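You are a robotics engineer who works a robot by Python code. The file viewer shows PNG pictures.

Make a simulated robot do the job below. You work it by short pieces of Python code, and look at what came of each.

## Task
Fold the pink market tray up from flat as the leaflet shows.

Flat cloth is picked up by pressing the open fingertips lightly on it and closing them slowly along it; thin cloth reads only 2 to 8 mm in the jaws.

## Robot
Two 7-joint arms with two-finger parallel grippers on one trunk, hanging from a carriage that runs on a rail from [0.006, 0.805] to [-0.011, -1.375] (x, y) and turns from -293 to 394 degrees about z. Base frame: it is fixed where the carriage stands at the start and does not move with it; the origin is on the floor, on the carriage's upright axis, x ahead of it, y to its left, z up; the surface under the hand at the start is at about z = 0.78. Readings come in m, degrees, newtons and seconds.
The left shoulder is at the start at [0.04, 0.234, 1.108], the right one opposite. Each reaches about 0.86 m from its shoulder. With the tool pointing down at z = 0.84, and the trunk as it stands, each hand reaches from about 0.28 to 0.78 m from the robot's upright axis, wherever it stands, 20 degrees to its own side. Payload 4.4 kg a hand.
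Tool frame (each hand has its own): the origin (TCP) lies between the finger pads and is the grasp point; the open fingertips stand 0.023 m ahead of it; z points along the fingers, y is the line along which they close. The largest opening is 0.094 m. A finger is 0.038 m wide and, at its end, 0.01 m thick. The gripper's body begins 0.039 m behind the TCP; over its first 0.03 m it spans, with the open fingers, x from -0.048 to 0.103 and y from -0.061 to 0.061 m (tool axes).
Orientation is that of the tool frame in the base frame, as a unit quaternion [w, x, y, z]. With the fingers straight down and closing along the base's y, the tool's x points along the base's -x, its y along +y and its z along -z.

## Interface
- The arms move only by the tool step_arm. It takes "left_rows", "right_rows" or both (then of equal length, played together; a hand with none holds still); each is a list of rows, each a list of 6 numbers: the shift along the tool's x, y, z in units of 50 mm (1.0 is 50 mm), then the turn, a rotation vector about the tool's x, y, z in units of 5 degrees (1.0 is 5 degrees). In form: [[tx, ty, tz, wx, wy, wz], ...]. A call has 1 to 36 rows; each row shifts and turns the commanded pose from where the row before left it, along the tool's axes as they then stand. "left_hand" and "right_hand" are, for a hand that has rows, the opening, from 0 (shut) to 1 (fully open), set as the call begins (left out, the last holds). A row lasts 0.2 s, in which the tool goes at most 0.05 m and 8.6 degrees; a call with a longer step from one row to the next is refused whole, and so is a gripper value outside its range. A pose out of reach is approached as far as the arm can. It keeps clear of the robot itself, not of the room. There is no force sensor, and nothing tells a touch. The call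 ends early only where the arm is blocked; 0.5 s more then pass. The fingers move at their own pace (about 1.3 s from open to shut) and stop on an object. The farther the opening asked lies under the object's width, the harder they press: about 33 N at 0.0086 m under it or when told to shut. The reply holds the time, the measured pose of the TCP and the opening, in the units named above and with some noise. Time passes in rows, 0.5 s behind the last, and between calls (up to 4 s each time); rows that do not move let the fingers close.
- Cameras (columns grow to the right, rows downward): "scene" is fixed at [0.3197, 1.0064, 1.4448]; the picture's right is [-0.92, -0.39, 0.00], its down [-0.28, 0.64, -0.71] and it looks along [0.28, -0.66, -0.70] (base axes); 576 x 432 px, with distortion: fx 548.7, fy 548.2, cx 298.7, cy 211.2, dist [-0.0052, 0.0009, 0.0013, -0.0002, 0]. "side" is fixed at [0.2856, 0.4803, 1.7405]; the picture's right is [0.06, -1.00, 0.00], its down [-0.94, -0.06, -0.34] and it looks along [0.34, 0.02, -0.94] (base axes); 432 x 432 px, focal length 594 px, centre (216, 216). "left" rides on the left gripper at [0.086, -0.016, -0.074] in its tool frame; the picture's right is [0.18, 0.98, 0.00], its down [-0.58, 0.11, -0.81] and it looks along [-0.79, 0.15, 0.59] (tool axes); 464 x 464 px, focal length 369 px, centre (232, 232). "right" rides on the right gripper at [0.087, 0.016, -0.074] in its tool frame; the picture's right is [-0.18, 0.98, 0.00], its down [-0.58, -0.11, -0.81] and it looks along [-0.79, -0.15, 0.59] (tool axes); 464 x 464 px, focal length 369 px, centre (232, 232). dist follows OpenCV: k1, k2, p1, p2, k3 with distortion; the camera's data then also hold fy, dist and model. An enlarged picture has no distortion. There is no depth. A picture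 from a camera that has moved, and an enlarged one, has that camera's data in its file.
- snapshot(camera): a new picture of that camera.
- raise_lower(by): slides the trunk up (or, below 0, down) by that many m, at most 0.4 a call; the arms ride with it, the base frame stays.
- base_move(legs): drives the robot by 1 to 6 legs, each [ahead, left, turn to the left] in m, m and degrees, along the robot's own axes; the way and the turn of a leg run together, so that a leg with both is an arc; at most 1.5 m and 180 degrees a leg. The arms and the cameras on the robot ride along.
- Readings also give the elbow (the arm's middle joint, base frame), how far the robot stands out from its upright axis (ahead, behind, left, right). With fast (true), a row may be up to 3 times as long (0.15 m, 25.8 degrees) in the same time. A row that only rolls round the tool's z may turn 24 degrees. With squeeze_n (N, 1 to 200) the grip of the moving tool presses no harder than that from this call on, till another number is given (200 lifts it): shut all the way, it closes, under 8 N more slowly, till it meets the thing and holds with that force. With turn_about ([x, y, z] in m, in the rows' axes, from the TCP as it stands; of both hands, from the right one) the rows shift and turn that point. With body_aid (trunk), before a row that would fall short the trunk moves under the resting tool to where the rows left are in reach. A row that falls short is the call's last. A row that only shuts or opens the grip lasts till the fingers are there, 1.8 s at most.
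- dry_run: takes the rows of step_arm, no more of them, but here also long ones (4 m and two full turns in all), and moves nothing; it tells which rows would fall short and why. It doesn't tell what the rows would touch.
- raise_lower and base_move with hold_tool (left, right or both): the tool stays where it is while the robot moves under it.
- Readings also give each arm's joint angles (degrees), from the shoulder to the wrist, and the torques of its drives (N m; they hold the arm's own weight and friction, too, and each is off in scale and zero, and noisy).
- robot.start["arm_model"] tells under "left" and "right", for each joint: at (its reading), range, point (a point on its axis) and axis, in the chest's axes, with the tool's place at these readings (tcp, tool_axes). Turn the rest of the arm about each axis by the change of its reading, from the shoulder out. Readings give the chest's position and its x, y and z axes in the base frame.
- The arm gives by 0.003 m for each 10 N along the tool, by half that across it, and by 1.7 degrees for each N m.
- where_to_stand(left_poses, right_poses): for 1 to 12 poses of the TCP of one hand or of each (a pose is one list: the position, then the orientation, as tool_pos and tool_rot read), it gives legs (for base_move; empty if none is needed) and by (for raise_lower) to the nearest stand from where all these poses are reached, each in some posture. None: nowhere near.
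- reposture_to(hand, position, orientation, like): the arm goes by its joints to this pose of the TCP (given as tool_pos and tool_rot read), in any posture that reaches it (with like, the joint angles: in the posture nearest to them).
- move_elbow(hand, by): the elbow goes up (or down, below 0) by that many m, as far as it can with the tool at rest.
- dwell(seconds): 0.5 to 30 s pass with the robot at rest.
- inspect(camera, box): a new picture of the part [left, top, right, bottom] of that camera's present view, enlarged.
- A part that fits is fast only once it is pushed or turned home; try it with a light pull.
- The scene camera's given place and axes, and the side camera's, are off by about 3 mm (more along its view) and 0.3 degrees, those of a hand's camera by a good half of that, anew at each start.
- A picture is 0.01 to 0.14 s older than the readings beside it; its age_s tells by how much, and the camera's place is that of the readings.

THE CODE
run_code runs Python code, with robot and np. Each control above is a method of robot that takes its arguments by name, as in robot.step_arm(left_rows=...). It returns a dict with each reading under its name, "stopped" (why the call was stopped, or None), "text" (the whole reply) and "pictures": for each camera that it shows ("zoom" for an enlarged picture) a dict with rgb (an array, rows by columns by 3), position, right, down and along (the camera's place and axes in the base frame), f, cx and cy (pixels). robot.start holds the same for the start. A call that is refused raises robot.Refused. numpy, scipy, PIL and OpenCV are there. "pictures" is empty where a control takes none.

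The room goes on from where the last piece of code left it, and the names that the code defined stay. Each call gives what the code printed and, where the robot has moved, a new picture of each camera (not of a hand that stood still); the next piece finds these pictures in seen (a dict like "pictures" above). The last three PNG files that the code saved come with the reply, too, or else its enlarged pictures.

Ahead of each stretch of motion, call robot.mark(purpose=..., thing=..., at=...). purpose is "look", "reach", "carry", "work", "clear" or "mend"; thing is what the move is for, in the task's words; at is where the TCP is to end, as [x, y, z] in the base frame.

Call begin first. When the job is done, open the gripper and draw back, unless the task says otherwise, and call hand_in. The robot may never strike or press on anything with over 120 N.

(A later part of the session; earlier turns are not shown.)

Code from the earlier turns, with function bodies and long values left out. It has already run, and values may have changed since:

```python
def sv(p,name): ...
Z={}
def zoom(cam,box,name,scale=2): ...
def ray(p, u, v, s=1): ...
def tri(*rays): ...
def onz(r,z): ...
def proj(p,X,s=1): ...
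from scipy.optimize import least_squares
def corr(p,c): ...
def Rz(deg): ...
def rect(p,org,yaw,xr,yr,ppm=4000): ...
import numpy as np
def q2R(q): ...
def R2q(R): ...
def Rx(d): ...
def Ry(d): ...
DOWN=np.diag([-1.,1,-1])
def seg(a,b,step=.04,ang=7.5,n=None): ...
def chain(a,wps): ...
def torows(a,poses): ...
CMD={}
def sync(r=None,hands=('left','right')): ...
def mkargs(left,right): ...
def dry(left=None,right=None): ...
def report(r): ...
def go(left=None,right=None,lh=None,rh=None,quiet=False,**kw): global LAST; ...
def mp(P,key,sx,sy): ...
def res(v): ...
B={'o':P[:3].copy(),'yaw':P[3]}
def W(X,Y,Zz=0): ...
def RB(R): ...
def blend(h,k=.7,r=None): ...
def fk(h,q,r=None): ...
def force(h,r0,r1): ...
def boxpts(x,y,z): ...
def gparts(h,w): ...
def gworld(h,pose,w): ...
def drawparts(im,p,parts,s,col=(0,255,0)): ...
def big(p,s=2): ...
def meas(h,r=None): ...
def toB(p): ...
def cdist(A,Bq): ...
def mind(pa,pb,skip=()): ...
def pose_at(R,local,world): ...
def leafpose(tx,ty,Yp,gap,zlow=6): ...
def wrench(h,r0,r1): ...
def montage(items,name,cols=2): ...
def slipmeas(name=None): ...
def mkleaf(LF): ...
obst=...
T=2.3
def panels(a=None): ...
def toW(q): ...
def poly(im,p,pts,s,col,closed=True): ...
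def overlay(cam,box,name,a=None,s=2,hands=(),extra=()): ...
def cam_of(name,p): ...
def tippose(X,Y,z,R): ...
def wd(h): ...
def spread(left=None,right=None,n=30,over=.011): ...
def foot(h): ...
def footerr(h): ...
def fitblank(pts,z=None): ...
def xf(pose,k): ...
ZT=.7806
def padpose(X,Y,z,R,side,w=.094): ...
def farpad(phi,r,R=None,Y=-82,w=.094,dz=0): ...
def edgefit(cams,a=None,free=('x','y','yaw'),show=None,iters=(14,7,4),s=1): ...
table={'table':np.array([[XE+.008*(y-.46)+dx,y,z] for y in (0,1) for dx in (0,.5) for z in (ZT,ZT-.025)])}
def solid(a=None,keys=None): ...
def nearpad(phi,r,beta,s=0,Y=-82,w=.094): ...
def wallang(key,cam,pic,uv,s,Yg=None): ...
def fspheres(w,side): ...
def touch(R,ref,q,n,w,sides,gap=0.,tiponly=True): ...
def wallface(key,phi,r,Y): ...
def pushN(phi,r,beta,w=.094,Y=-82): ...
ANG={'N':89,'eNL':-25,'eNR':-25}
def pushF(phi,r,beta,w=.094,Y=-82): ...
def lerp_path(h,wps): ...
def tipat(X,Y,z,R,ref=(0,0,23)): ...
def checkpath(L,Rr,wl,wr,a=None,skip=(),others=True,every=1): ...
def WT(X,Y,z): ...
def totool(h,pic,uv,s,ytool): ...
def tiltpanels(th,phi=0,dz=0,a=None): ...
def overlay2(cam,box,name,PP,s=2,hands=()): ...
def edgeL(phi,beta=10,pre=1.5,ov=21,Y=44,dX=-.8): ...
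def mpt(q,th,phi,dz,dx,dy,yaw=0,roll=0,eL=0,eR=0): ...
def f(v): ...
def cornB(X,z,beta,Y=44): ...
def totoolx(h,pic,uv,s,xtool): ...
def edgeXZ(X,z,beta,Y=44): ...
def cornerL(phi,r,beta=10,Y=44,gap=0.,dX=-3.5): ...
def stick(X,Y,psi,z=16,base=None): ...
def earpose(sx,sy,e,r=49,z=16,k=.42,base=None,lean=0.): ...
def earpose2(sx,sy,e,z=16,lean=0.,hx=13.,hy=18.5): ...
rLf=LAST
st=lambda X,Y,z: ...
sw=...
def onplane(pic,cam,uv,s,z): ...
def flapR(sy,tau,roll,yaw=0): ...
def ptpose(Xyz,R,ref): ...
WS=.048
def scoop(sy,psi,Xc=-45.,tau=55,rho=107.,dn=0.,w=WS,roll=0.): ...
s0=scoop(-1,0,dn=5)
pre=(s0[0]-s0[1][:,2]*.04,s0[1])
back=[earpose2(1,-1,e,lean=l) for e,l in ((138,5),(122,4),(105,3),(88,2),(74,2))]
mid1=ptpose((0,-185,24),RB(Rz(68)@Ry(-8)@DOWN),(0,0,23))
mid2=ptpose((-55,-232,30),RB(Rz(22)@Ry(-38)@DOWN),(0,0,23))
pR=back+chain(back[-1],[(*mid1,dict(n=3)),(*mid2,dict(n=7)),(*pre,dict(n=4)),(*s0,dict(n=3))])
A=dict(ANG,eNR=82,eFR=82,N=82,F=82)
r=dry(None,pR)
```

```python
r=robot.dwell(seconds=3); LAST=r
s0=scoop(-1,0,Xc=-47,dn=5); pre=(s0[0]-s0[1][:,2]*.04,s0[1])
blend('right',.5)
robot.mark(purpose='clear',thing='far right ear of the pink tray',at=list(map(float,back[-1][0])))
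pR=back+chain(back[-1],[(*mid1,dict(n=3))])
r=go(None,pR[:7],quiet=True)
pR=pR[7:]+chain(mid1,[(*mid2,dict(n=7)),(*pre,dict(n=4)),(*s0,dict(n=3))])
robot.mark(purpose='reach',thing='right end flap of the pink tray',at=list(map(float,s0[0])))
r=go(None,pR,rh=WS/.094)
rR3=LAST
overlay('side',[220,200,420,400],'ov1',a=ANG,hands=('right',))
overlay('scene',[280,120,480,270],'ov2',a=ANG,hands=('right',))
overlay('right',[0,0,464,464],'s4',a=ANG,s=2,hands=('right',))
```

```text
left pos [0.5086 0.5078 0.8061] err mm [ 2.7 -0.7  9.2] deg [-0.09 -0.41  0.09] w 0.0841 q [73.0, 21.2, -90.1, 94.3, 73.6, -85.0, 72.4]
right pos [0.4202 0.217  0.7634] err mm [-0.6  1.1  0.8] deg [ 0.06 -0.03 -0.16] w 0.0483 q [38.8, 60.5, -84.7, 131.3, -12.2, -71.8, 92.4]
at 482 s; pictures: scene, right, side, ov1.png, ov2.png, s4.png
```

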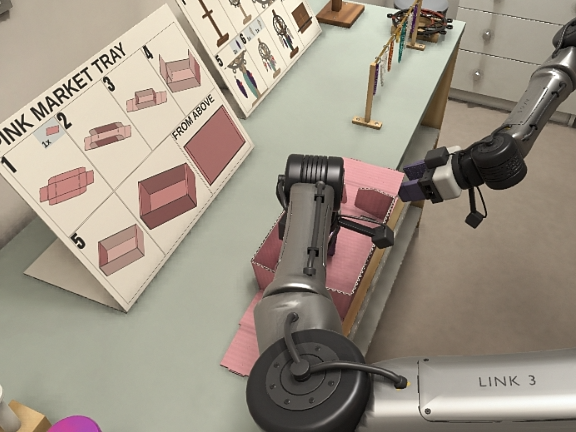

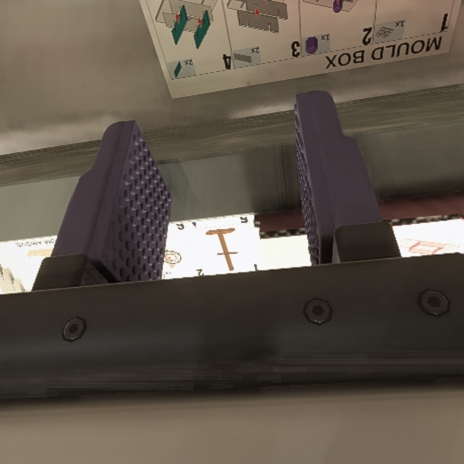

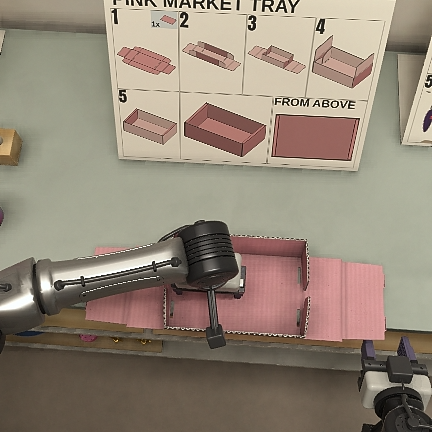

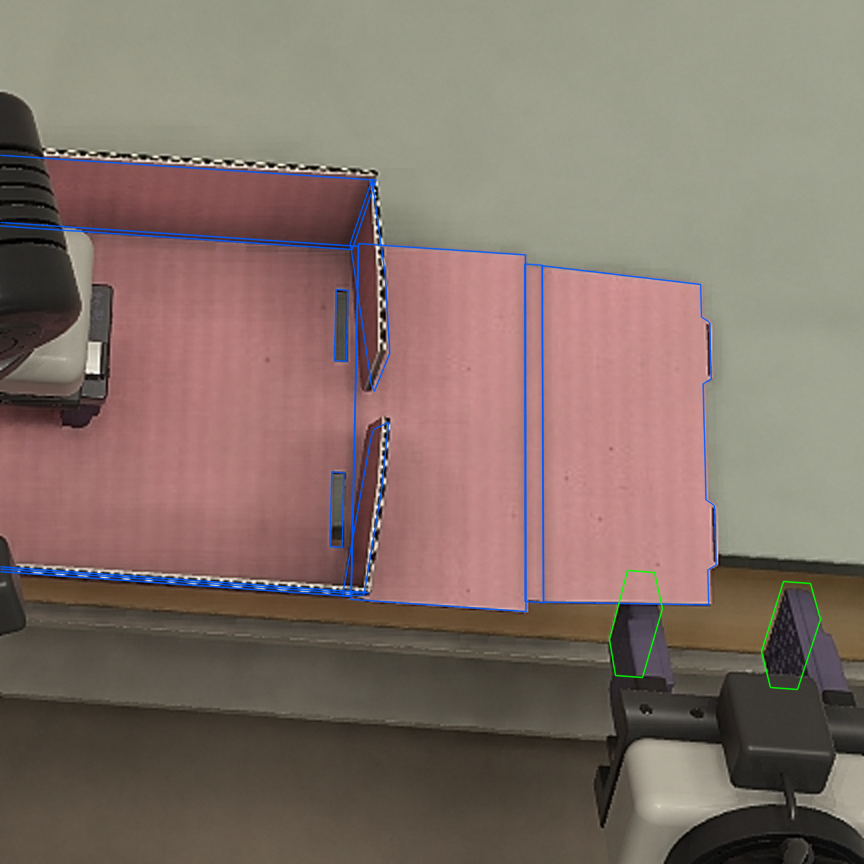

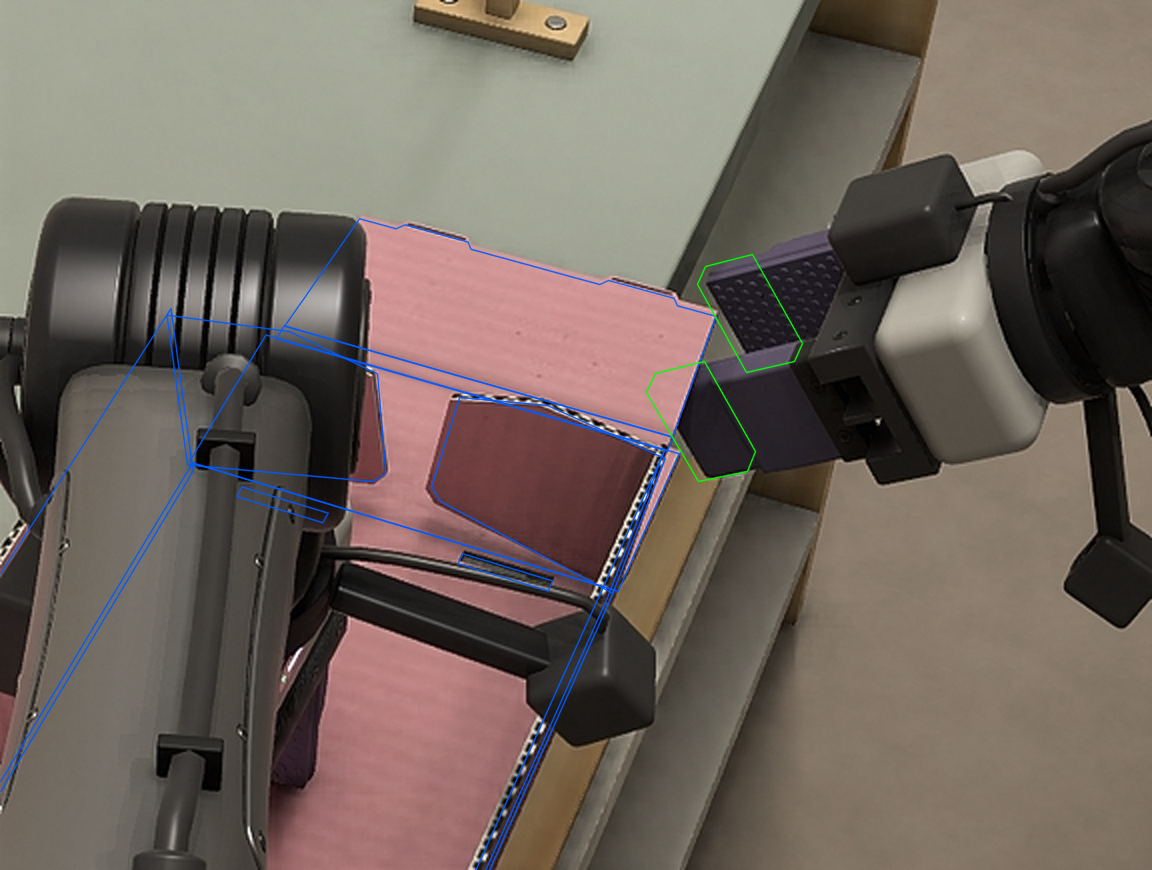

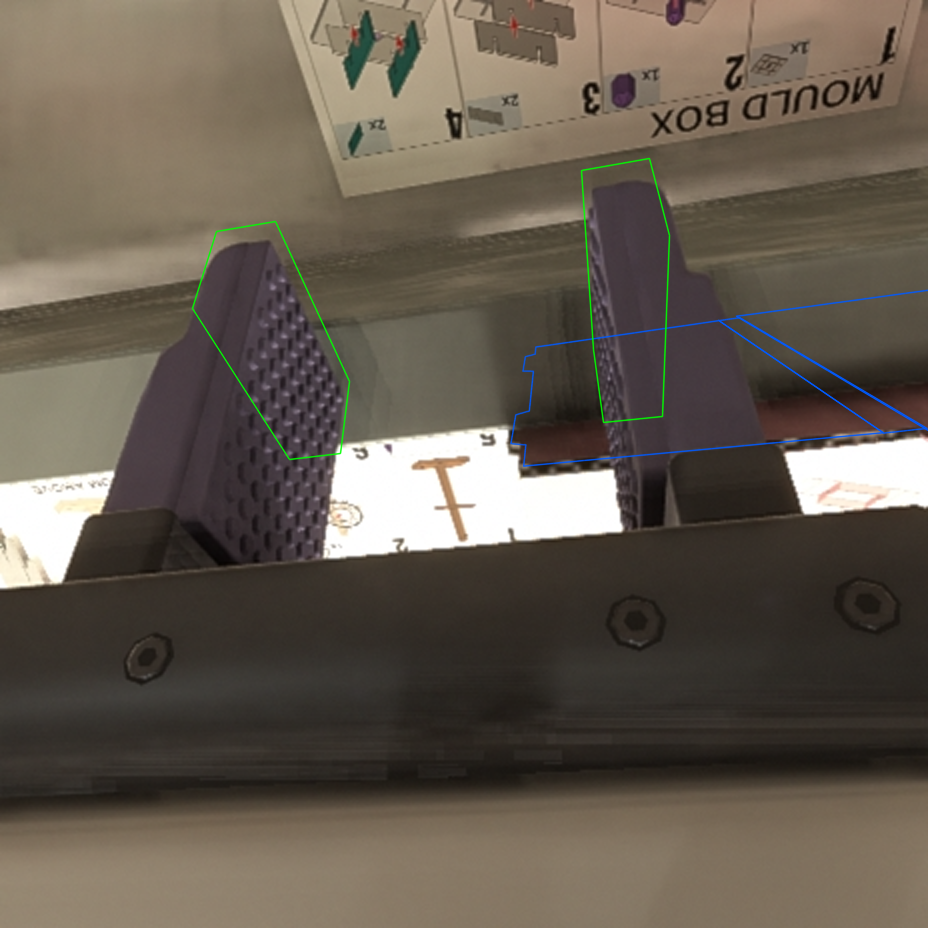

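```python
pR=[scoop(-1,p,Xc=x,rho=106) for p,x in ((1,-47),(6,-47),(12,-46),(19,-45),(27,-44),(35,-43),(43,-42),(50,-41))]
robot.mark(purpose='work',thing='right end wall of the pink tray: fold up',at=list(map(float,pR[-1][0])))
r=go(None,pR)
A=dict(ANG,oR=46,rR=5,iR=4)
overlay('side',[220,200,420,400],'ov1',a=A,hands=('right',))
overlay('scene',[280,90,480,240],'ov2',a=A,hands=('right',))
overlay('right',[0,0,464,464],'s4',a=A,s=2,hands=('right',))
```

```text
left pos [0.5089 0.5076 0.8061] err mm [ 3.  -0.9  9.2] deg [ 0.02 -0.41  0.32] w 0.0841 q [72.8, 21.1, -90.2, 94.0, 73.4, -84.8, 72.7]
right pos [0.4266 0.251  0.8471] err mm [-0.5 -0.2  2.1] deg [ 0.06 -0.03  0.09] w 0.048 q [47.7, 57.0, -81.9, 140.1, -0.5, -83.8, 86.5]
at 484 s; pictures: scene, right, side, ov1.png, ov2.png, s4.png
```

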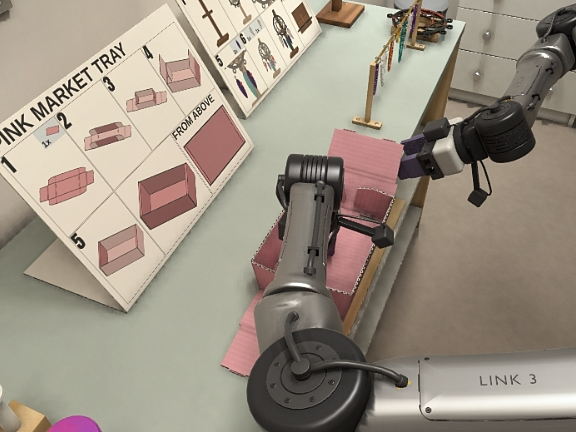

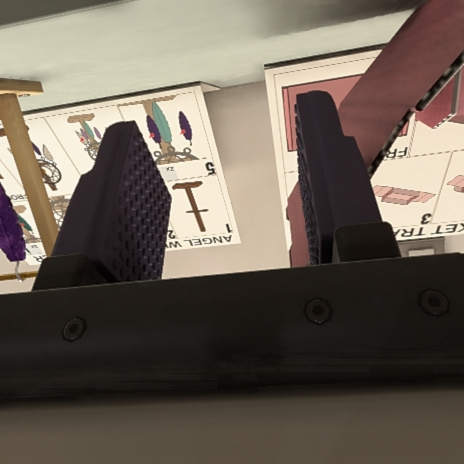

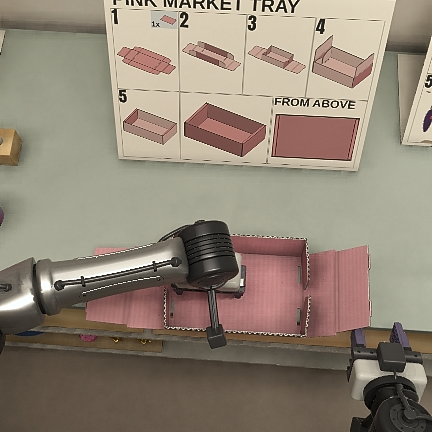

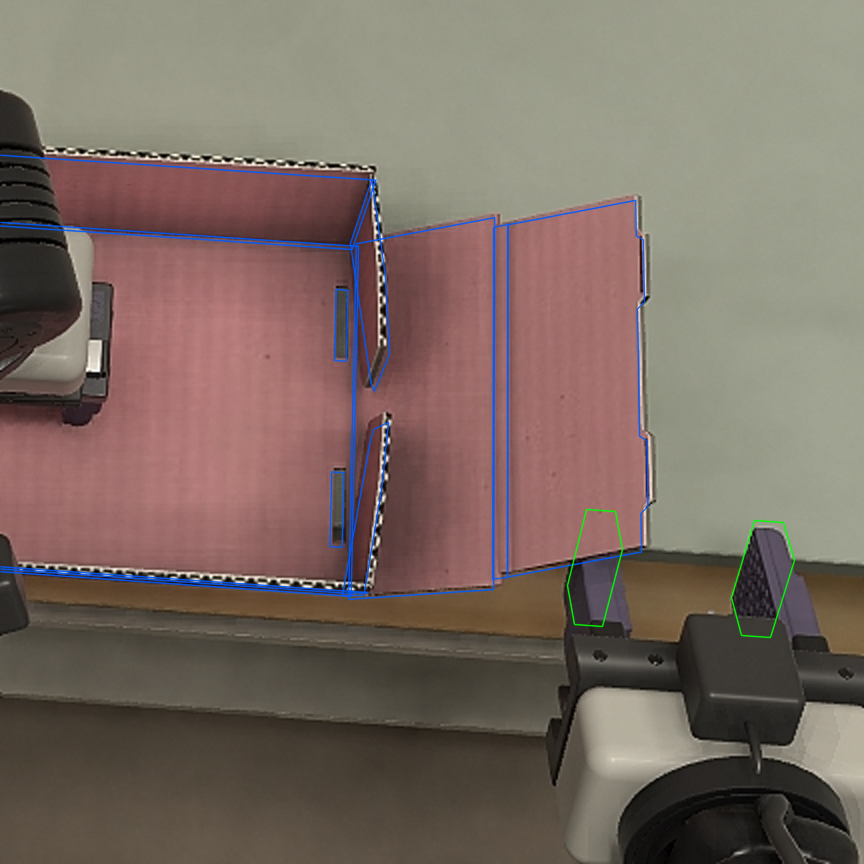

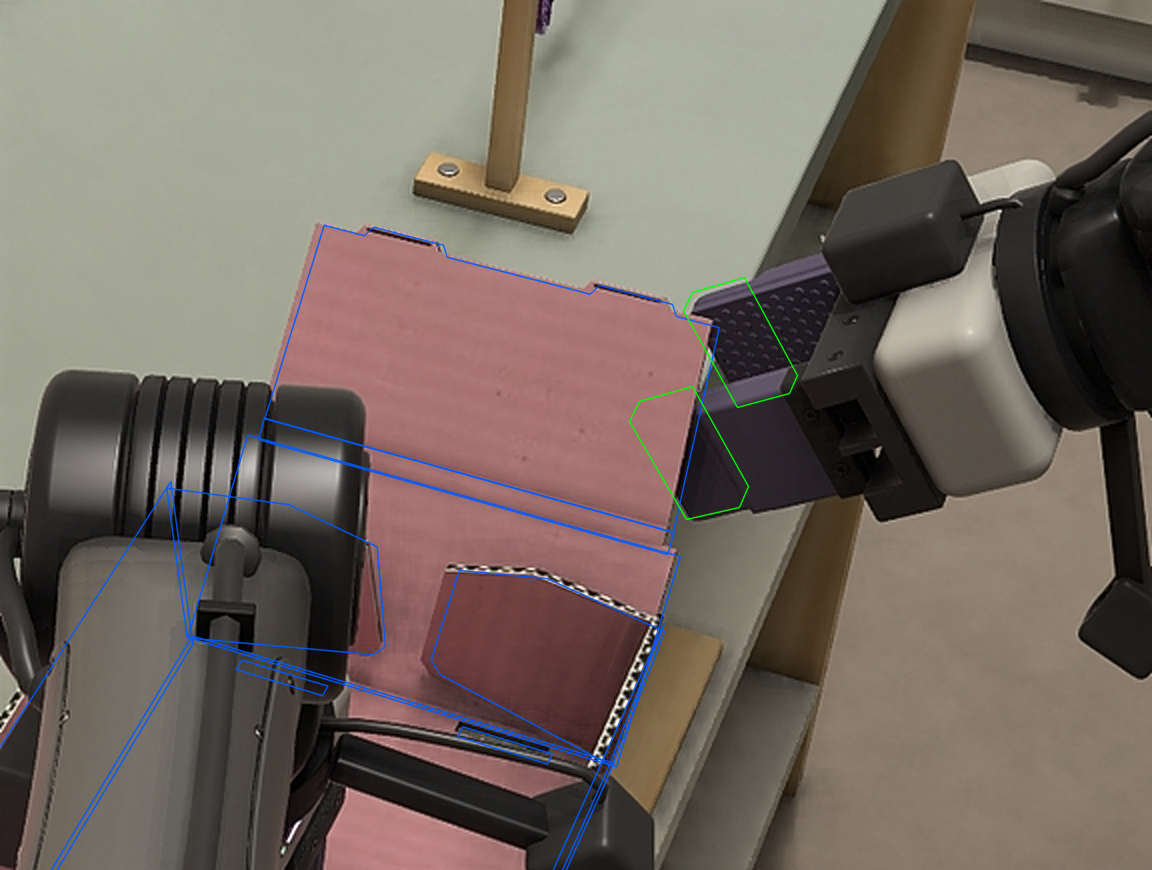

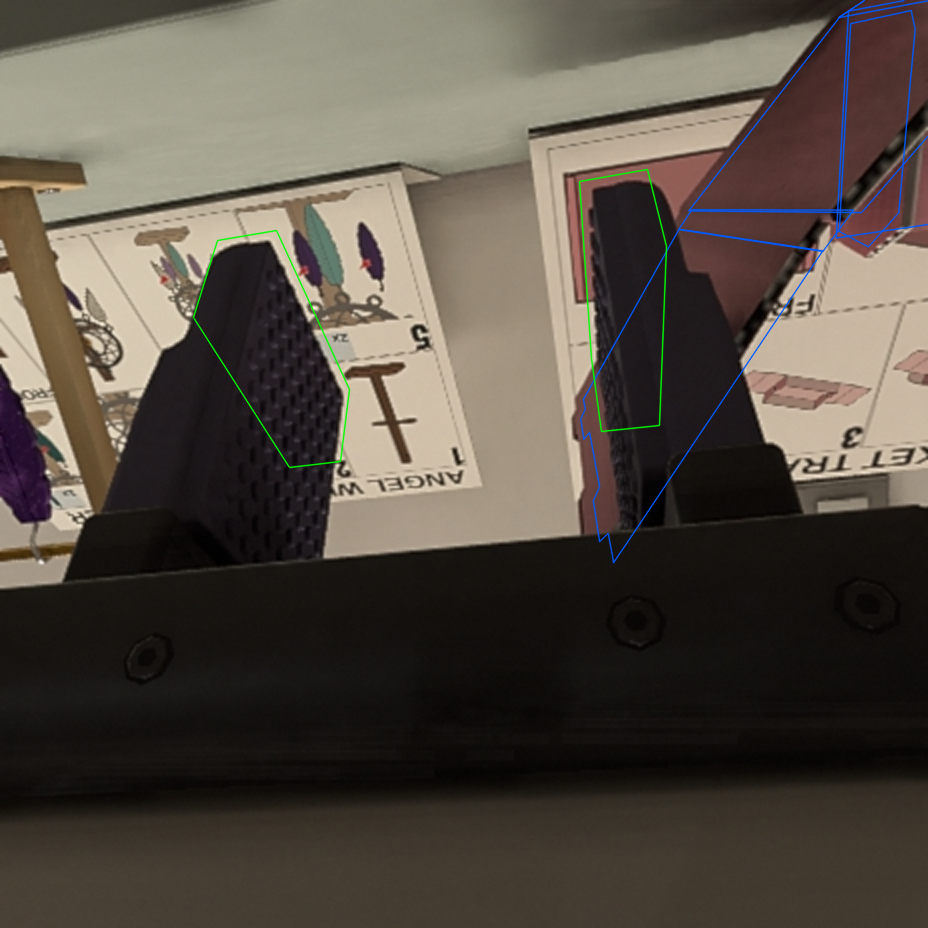

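```python
def advance(h,pose,w,S,dirn,keys,start=.03):
    """slide the pose along dirn from outside until the named gripper parts touch the solids S"""
    p=pose[0]-dirn*start
    for _ in range(40):
        g=gworld(h,(p,pose[1]),w); d=min(cdist(g[k],v) for k in keys for v in S.values())
        if d<.15: break
        p=p+dirn*(d-.05)/1000
    return (p,pose[1])
def flapside(h,sy,o,Xt,zt,tau,roll,w=WS,r=5,i=4):
    ny='L' if sy>0 else 'R'; f='p' if sy<0 else 'm'
    S=solid({'o'+ny:o,'r'+ny:r,'i'+ny:i},keys=('o'+ny,'r'+ny,'i'+ny))
    R=flapR(sy,tau,roll); u=107.7+zt/np.tan(np.radians(o))
    pose=ptpose((Xt,sy*u,zt),R,(0,-sy*(w*500+10),23))
    return advance(h,pose,w,S,Rz(B['yaw'])@np.array([0,-sy,0.]),('tip'+f,'fin'+f),start=.05)
tc=lambda p,sy=-1,w=WS: np.round(toB(p[0]+p[1]@np.array([0,-sy*(w*500+10),23])/1000),1)
print('now',tc(CMD['right']))
pR=[scoop(-1,p,Xc=x,rho=106) for p,x in ((57,-41),(64,-40))]
pR+=[flapside('right',-1,*a) for a in ((66,-48,72,52,1),(71,-43,79,46,3),(76,-36,86,38,5),(80,-28,92,30,7),(83,-20,98,22,9),(85,-12,103,14,10.5),(87,-5,107,7,11.5),(88,0,109,0,12))]
for p in pR: print(tc(p))
checkpath(None,pR,.084,WS,a=dict(ANG,oR=88),skip=('base','oR','rR','iR'),every=3)
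r=dry(None,pR)
if 'every row' in r['text']:
    robot.mark(purpose='work',thing='right end wall of the pink tray: fold up',at=list(map(float,pR[-1][0])))
    r=go(None,pR)
    A=dict(ANG,oR=88,rR=5,iR=4,eFR=88,eNR=88)
    overlay('side',[220,200,420,400],'ov1',a=A,hands=('right',))
    overlay('scene',[280,90,480,240],'ov2',a=A,hands=('right',))
    overlay('right',[0,0,464,464],'s4',a=A,s=2,hands=('right',))
```

```text
now [ -51.9 -179.4   48.9]
[ -51.9 -169.3   56.7]
[ -50.9 -158.3   62.5]
[ -48.  -152.2   72. ]
[ -43.  -143.1   79. ]
[ -36. -131.   86.]
[ -28.  -124.3   92. ]
[ -20. -118.   98.]
[ -12.  -113.2  103. ]
[  -5.  -108.7  107. ]
[   0.  -105.9  109. ]
0 LR (np.float64(160.8), 'finm', 'tipp') L-blank (np.float64(8.7), 'finp', 'eNL') R-blank (np.float64(57.4), 'finp', 'eNR') L-obs (np.float64(182.9), 'leaf') R-obs (np.float64(129.0), 'rack')
3 LR (np.float64(135.8), 'rail', 'tipp') L-blank (np.float64(8.7), 'finp', 'eNL') R-blank (np.float64(33.1), 'tipp', 'eNR') L-obs (np.float64(182.9), 'leaf') R-obs (np.float64(148.2), 'rack')
6 LR (np.float64(107.9), 'wrist', 'low') L-blank (np.float64(8.7), 'finp', 'eNL') R-blank (np.float64(29.9), 'tipp', 'eNR') L-obs (np.float64(182.9), 'leaf') R-obs (np.float64(151.0), 'rack')
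9 LR (np.float64(93.5), 'wrist', 'low') L-blank (np.float64(8.7), 'finp', 'eNL') R-blank (np.float64(49.7), 'tipp', 'eNR') L-obs (np.float64(182.9), 'leaf') R-obs (np.float64(155.7), 'rack')
every row is in reach
left pos [0.5095 0.5071 0.8047] err mm [ 3.6 -1.4  7.8] deg [-0.09 -0.41  0.66] w 0.0834 q [72.9, 21.1, -90.1, 94.0, 73.5, -84.9, 72.9]
right pos [0.4993 0.3222 0.9099] err mm [0.9 2.1 2.6] deg [0.06 0.37 0.26] w 0.0477 q [65.1, 39.5, -64.3, 109.1, 80.2, -93.7, 65.3]
at 487 s; pictures: scene, right, side, ov1.png, ov2.png, s4.png
```

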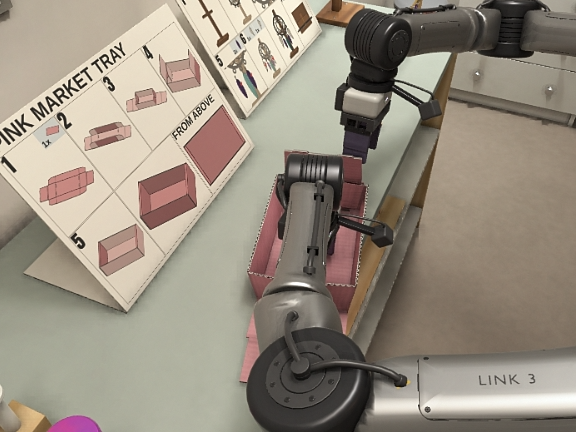

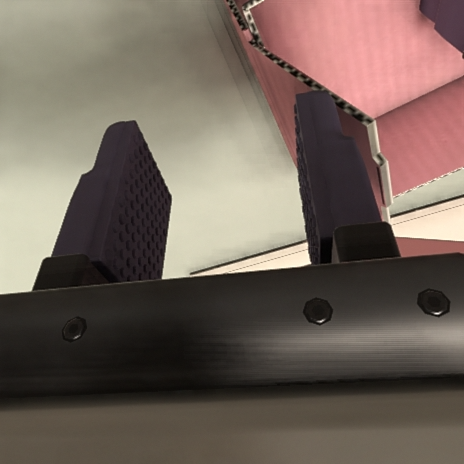

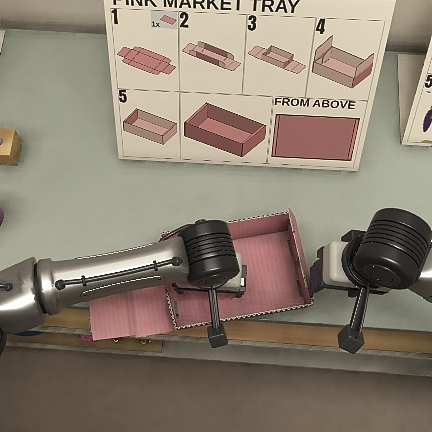

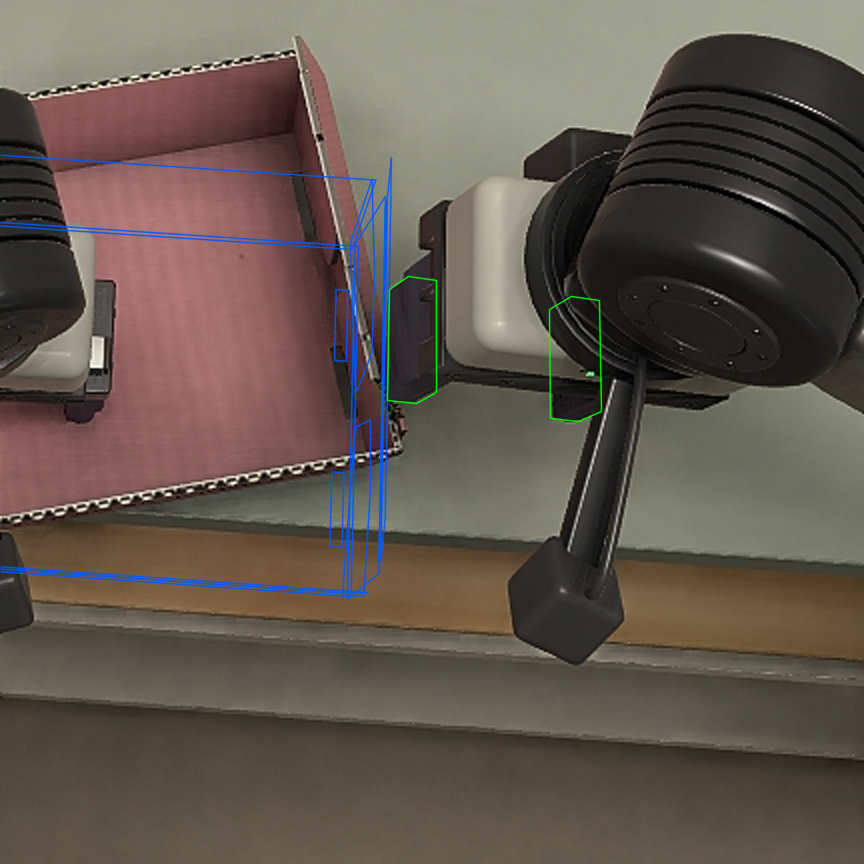

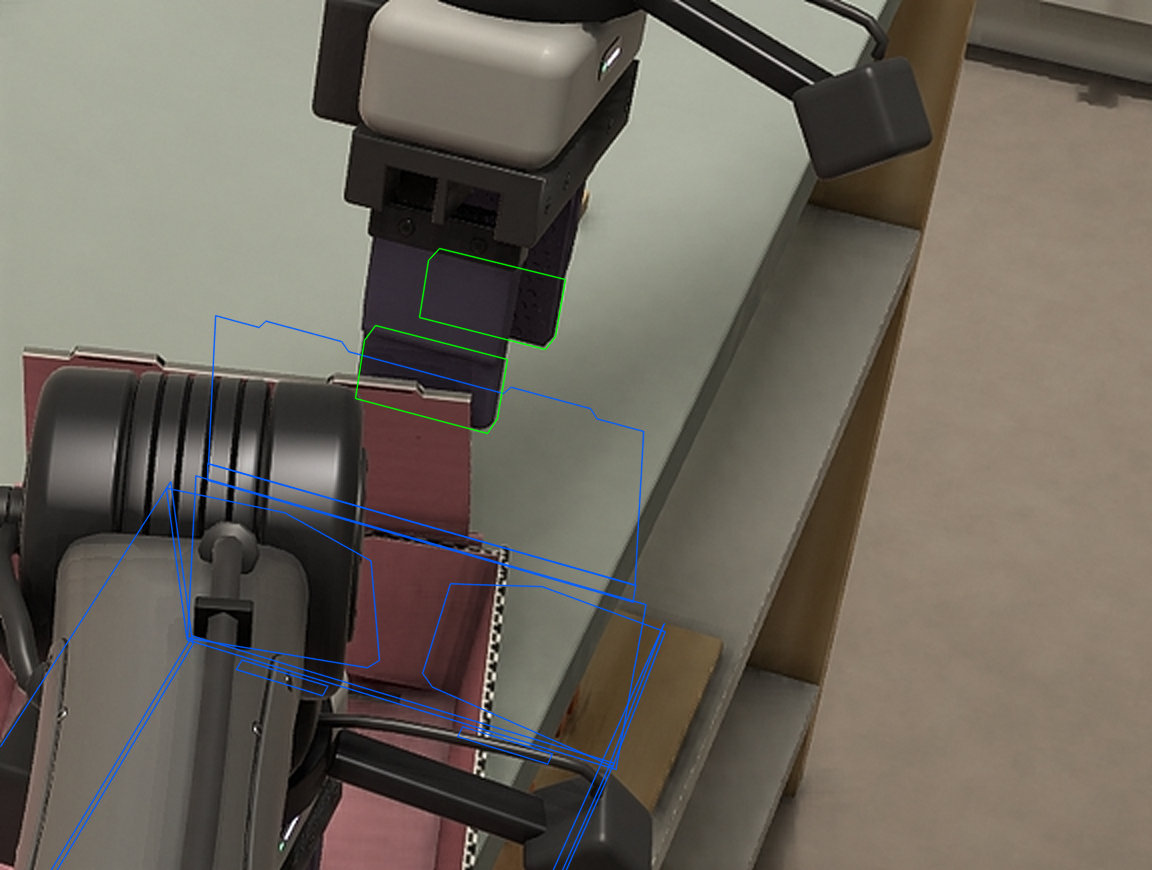

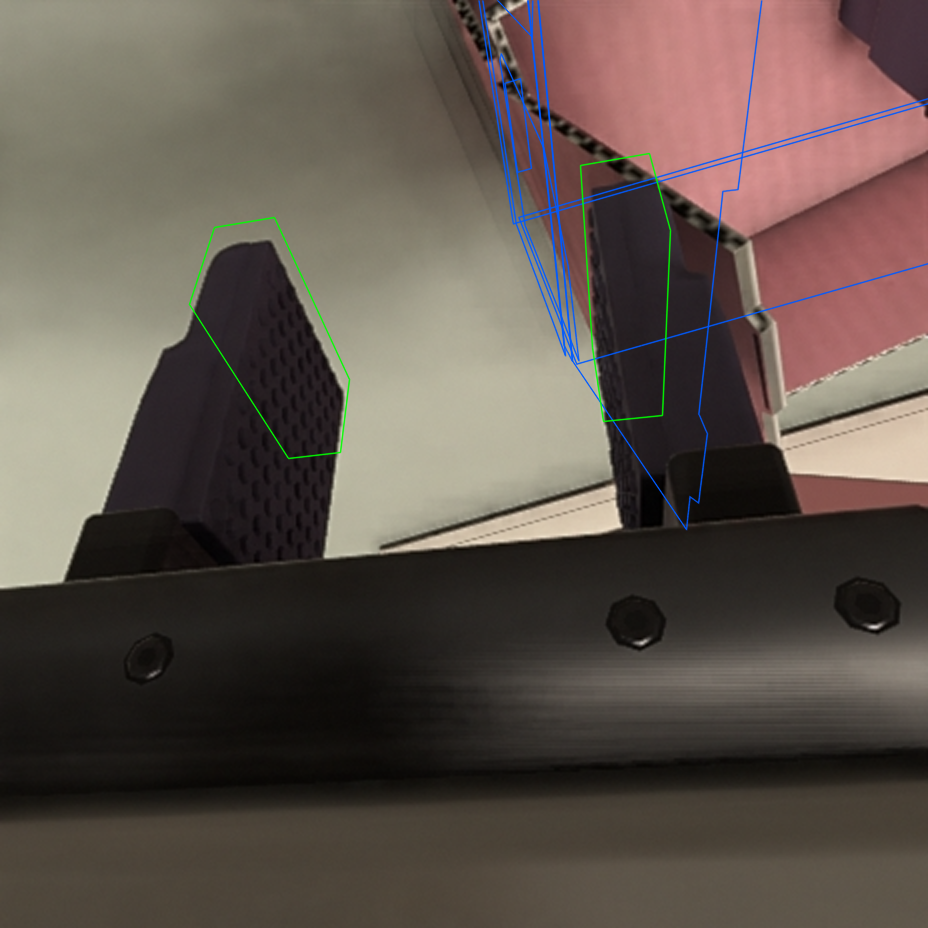

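```python
zoom('side',[240,200,340,320],'s1',2)
zoom('side',[80,250,240,350],'s2',2)
zoom('scene',[230,220,380,390],'s3',2)
print('left wrench',wrench('left',rLf,LAST))
```

```text
left wrench (array([ 1.34,  0.61, 14.87, -0.11, -0.17,  0.29]), array([-0.16,  0.03,  0.09,  0.02, -0.01, -0.  ,  0.  ]))
at 487 s; pictures: s1.png, s2.png, s3.png
```

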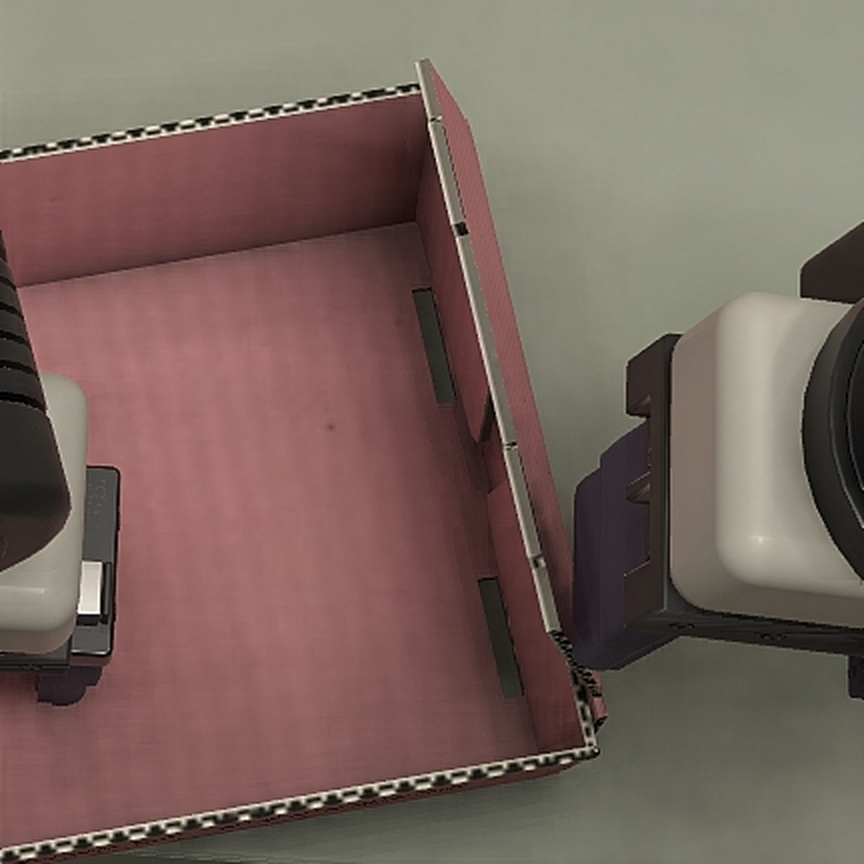

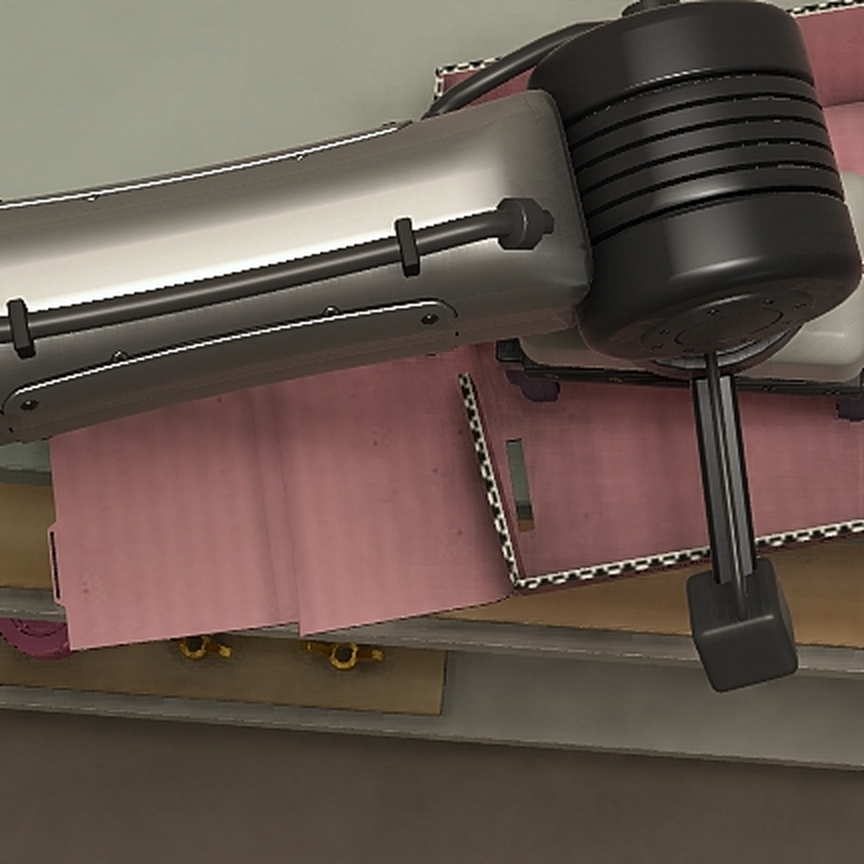

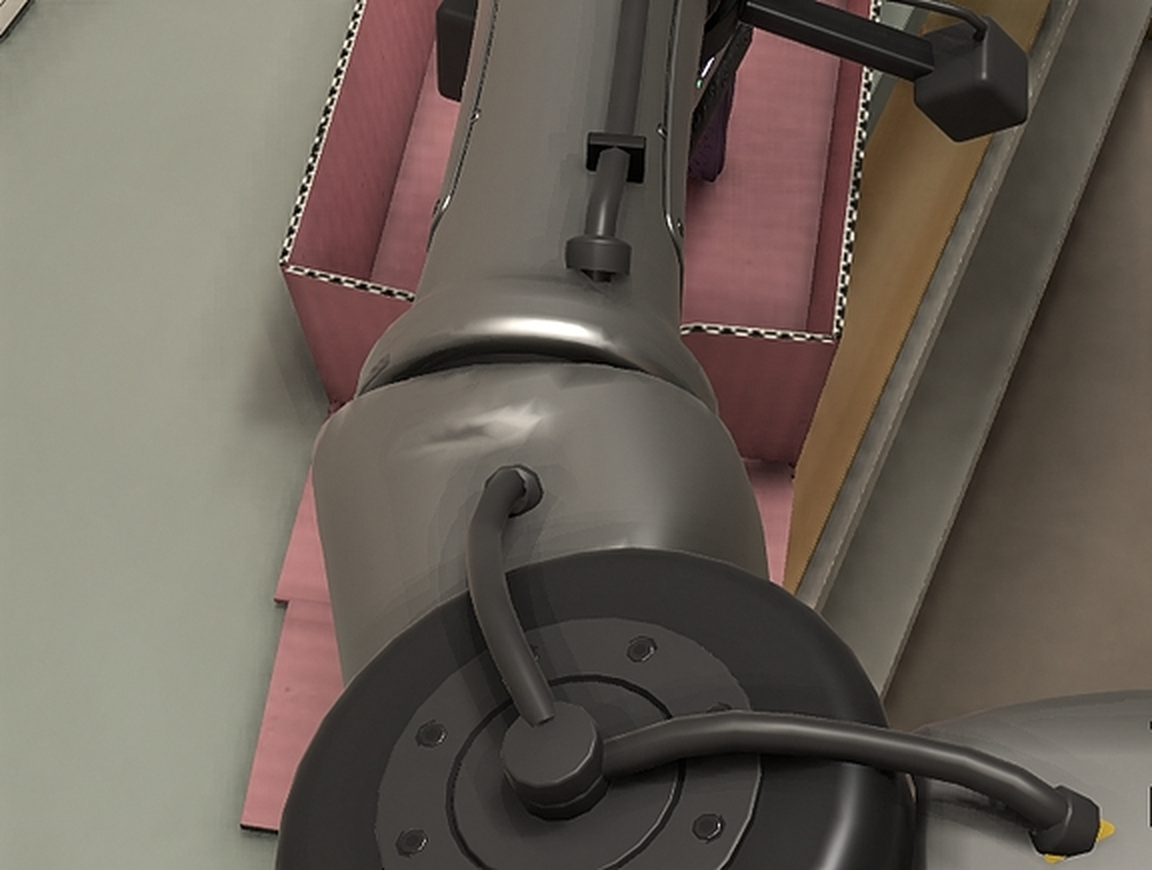

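```python
def refit(pts,z=.7829):
    def f(v):
        R=Rz(v[2]); return np.concatenate([(proj(cam_of(c,Z[n]),np.array([v[0],v[1],z])+R@np.array(q,float)/1000,s)-uv)/Z[n]['f']/s*np.linalg.norm(B['o']-Z[n]['position'])*1000 for n,c,s,uv,q in pts])
    s=least_squares(f,[B['o'][0],B['o'][1],B['yaw']],x_scale=[.001,.001,.2]); print('tray',np.round(s.x,4),'res mm',np.round(s.fun,1))
    B['o']=np.array([s.x[0],s.x[1],z]); B['yaw']=s.x[2]
refit([('s1','side',2,(421,289),(49.1,-101.7,0)),('s1','side',2,(447,404),(21.3,-101.7,0)),('s1','side',2,(487,578),(-21.3,-101.7,0)),('s1','side',2,(514,698),(-49.1,-101.7,0)),
       ('s2','side',2,(514,440),(-21.3,101.7,0)),('s2','side',2,(527,531),(-49.1,101.7,0)),('s2','side',2,(70,650),(-60.8,238.7,0)),('s2','side',2,(301,635),(-67.9,171.8,0)),
       ('s3','scene',2,(242,824),(60.8,238.7,0)),('s3','scene',2,(276,598),(67.9,171.8,0))])
A=dict(ANG,oR=90,rR=7,iR=6,eFR=90,eNR=90)
overlay('side',[240,200,340,320],'ov1',a=A,hands=('right',))
overlay('scene',[270,100,420,220],'ov2',a=A,hands=('right',))
overlay('right',[0,0,464,464],'s4',a=A,s=2,hands=('right',))
print('right tip back',tc(meas('right')),'holder',toB(meas('left')[0]))
g=gworld('left',meas('left'),wd('left'))
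for k in ('finm','finp','rail','low'): print(k,np.round(toB(g[k]).min(0),0),np.round(toB(g[k]).max(0),0))
```

```text
tray [ 0.5218  0.4675 13.3915] res mm [ 0.3 -0.   0.2 -0.4  0.1  0.4  0.1  0.1 -0.2  0.1  0.1  0.2  0.5  0.2  0.   0.1 -0.4  0.6 -0.4  0. ]
right tip back [-46.7 -99.1 111.6] holder [-2.8258 41.411  21.8   ]
finm [-34. -17.  17.] [ 6.  5. 55.]
finp [-12.  78.  17.] [ 28. 100.  55.]
rail [-27. -16.  55.] [22. 98. 70.]
low [-38.  -8.  61.] [32. 91. 77.]
at 487 s; pictures: ov1.png, ov2.png, s4.png
```

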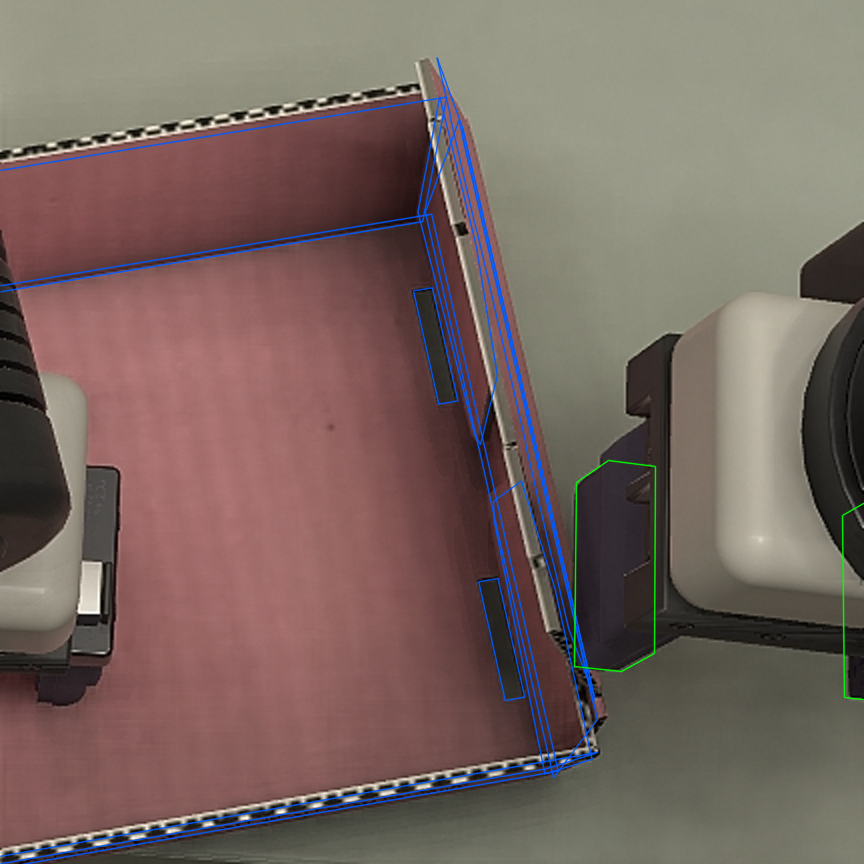

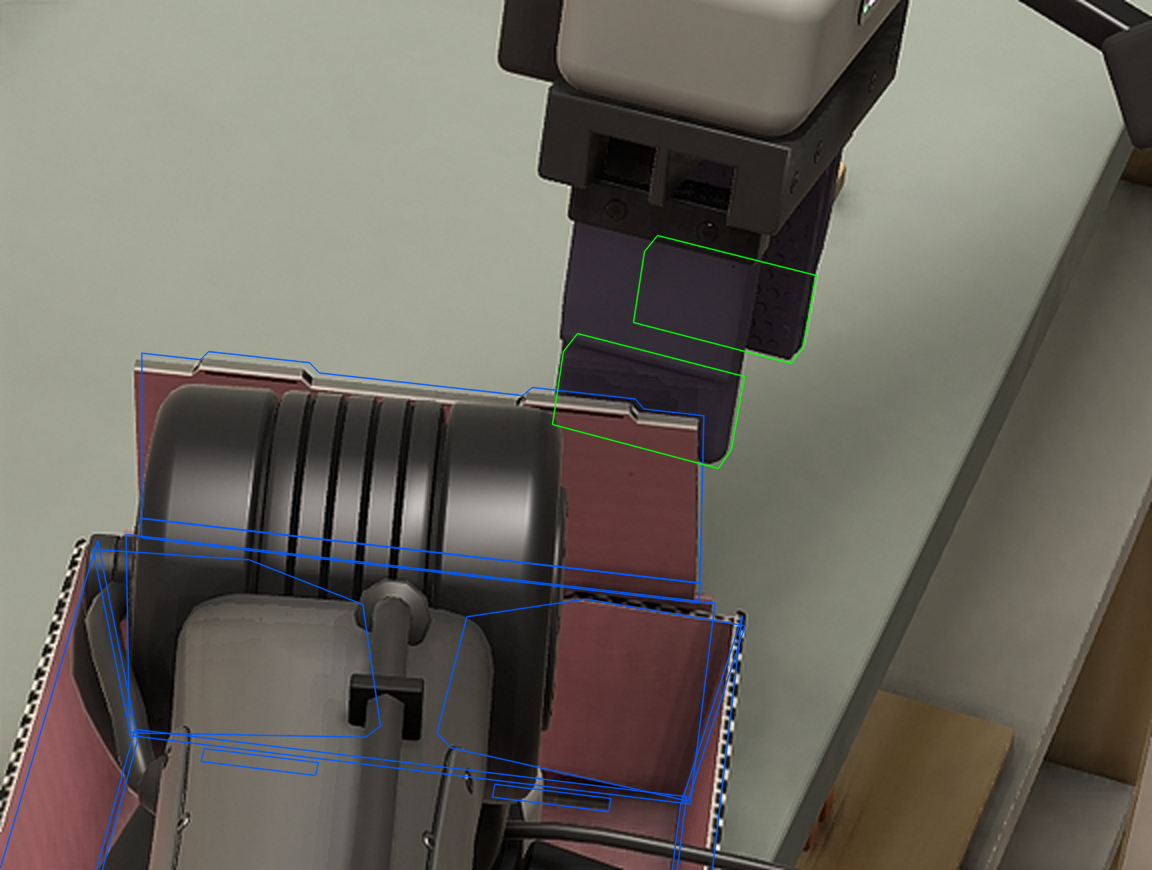

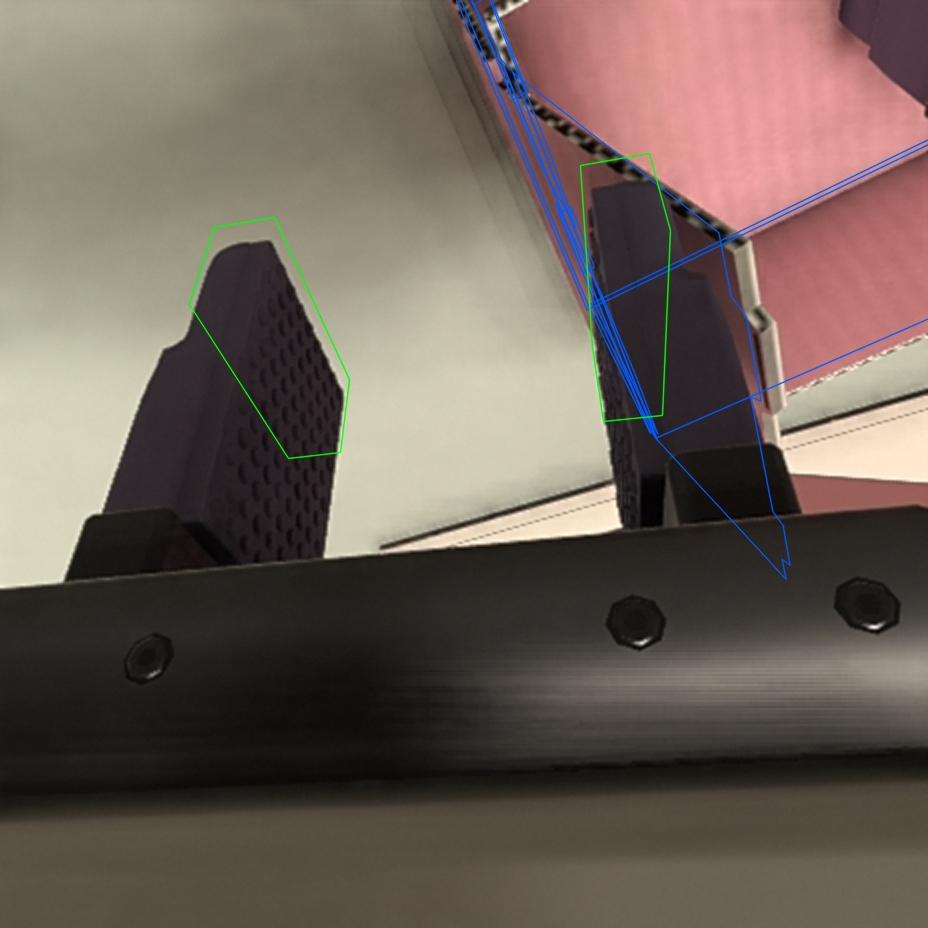

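```python
c0=CMD['left']
pL=[(c0[0]+np.array([-.0008,0,-.0035]),c0[1]),(c0[0]+np.array([-.0016,0,-.007]),c0[1])]
blend('right',.7)
def flapside(h,sy,o,Xt,zt,tau,roll,w=WS,r=5,i=4,yaw=0):
    ny='L' if sy>0 else 'R'; f='p' if sy<0 else 'm'
    S=solid({'o'+ny:o,'r'+ny:r,'i'+ny:i},keys=('o'+ny,'r'+ny,'i'+ny))
    R=flapR(sy,tau,roll,yaw); u=107.7+zt/np.tan(np.radians(o))
    pose=ptpose((Xt,sy*u,zt),R,(0,-sy*(w*500+10),23))
    return advance(h,pose,w,S,Rz(B['yaw'])@np.array([0,-sy,0.]),('tip'+f,'fin'+f),start=.05)
pR=[flapside('right',-1,o,X,z,0,ro,yaw=yw,r=r_,i=i_) for o,X,z,ro,yw,r_,i_ in ((86,-47,108,13,-10,7,6),(78,-47,105,15,-6,5,4),(70,-45,101,18,-3,4,3),(65,-37,98,21,-1,4,3),(63,-26,97,22,0,3,3),(63,-15,97,22,0,3,3),(66,-6,98,20,0,4,3),(73,-3,102,17,0,4,3),(81,-3,105,14,0,5,4),(88,-3,107,12,0,6,5))]
for p in pR: print(tc(p))
r=dry(pL,pR)
if 'every row' in r['text']:
    robot.mark(purpose='mend',thing='right end wall of the pink tray: move the finger to its middle',at=list(map(float,pR[-1][0])))
    r=go(pL,[CMD['right']]+pR)
    print('left wrench',wrench('left',rLf,LAST))
    A=dict(ANG,oR=88,rR=6,iR=5,eFR=90,eNR=90,F=80)
    overlay('side',[230,190,370,330],'ov1',a=A,hands=('right',))
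    overlay('scene',[270,100,420,220],'ov2',a=A,hands=('right',))
    overlay('right',[0,0,464,464],'s4',a=A,s=2,hands=('right',))
```

```text
[ -47.  -109.5  108. ]
[ -47.  -126.6  105. ]
[ -45.  -144.2  101. ]
[ -37.  -153.3   98. ]
[ -26.  -158.1   97. ]
[ -15.  -158.1   97. ]
[  -6. -151.   98.]
[  -3.  -137.2  102. ]
[  -3.  -119.3  105. ]
[  -3.  -104.7  107. ]
every row is in reach
left pos [0.5094 0.5071 0.8046] err mm [ 5.1 -1.4 14.7] deg [-0.09 -0.41  0.55] w 0.0834 q [72.9, 21.1, -90.0, 94.3, 73.4, -85.0, 73.1]
right pos [0.5534 0.3282 0.9056] err mm [1.4 0.3 0.3] deg [ 0.18 -0.44 -0.28] w 0.048 q [68.5, 34.5, -66.2, 95.7, 81.8, -93.8, 44.4]
left wrench (array([ 0.34,  2.17, 25.66, -0.17, -0.17,  0.31]), array([ 0.2 ,  0.04, -0.13,  0.03,  0.  ,  0.01,  0.01]))
at 490 s; pictures: scene, right, side, ov1.png, ov2.png, s4.png
```

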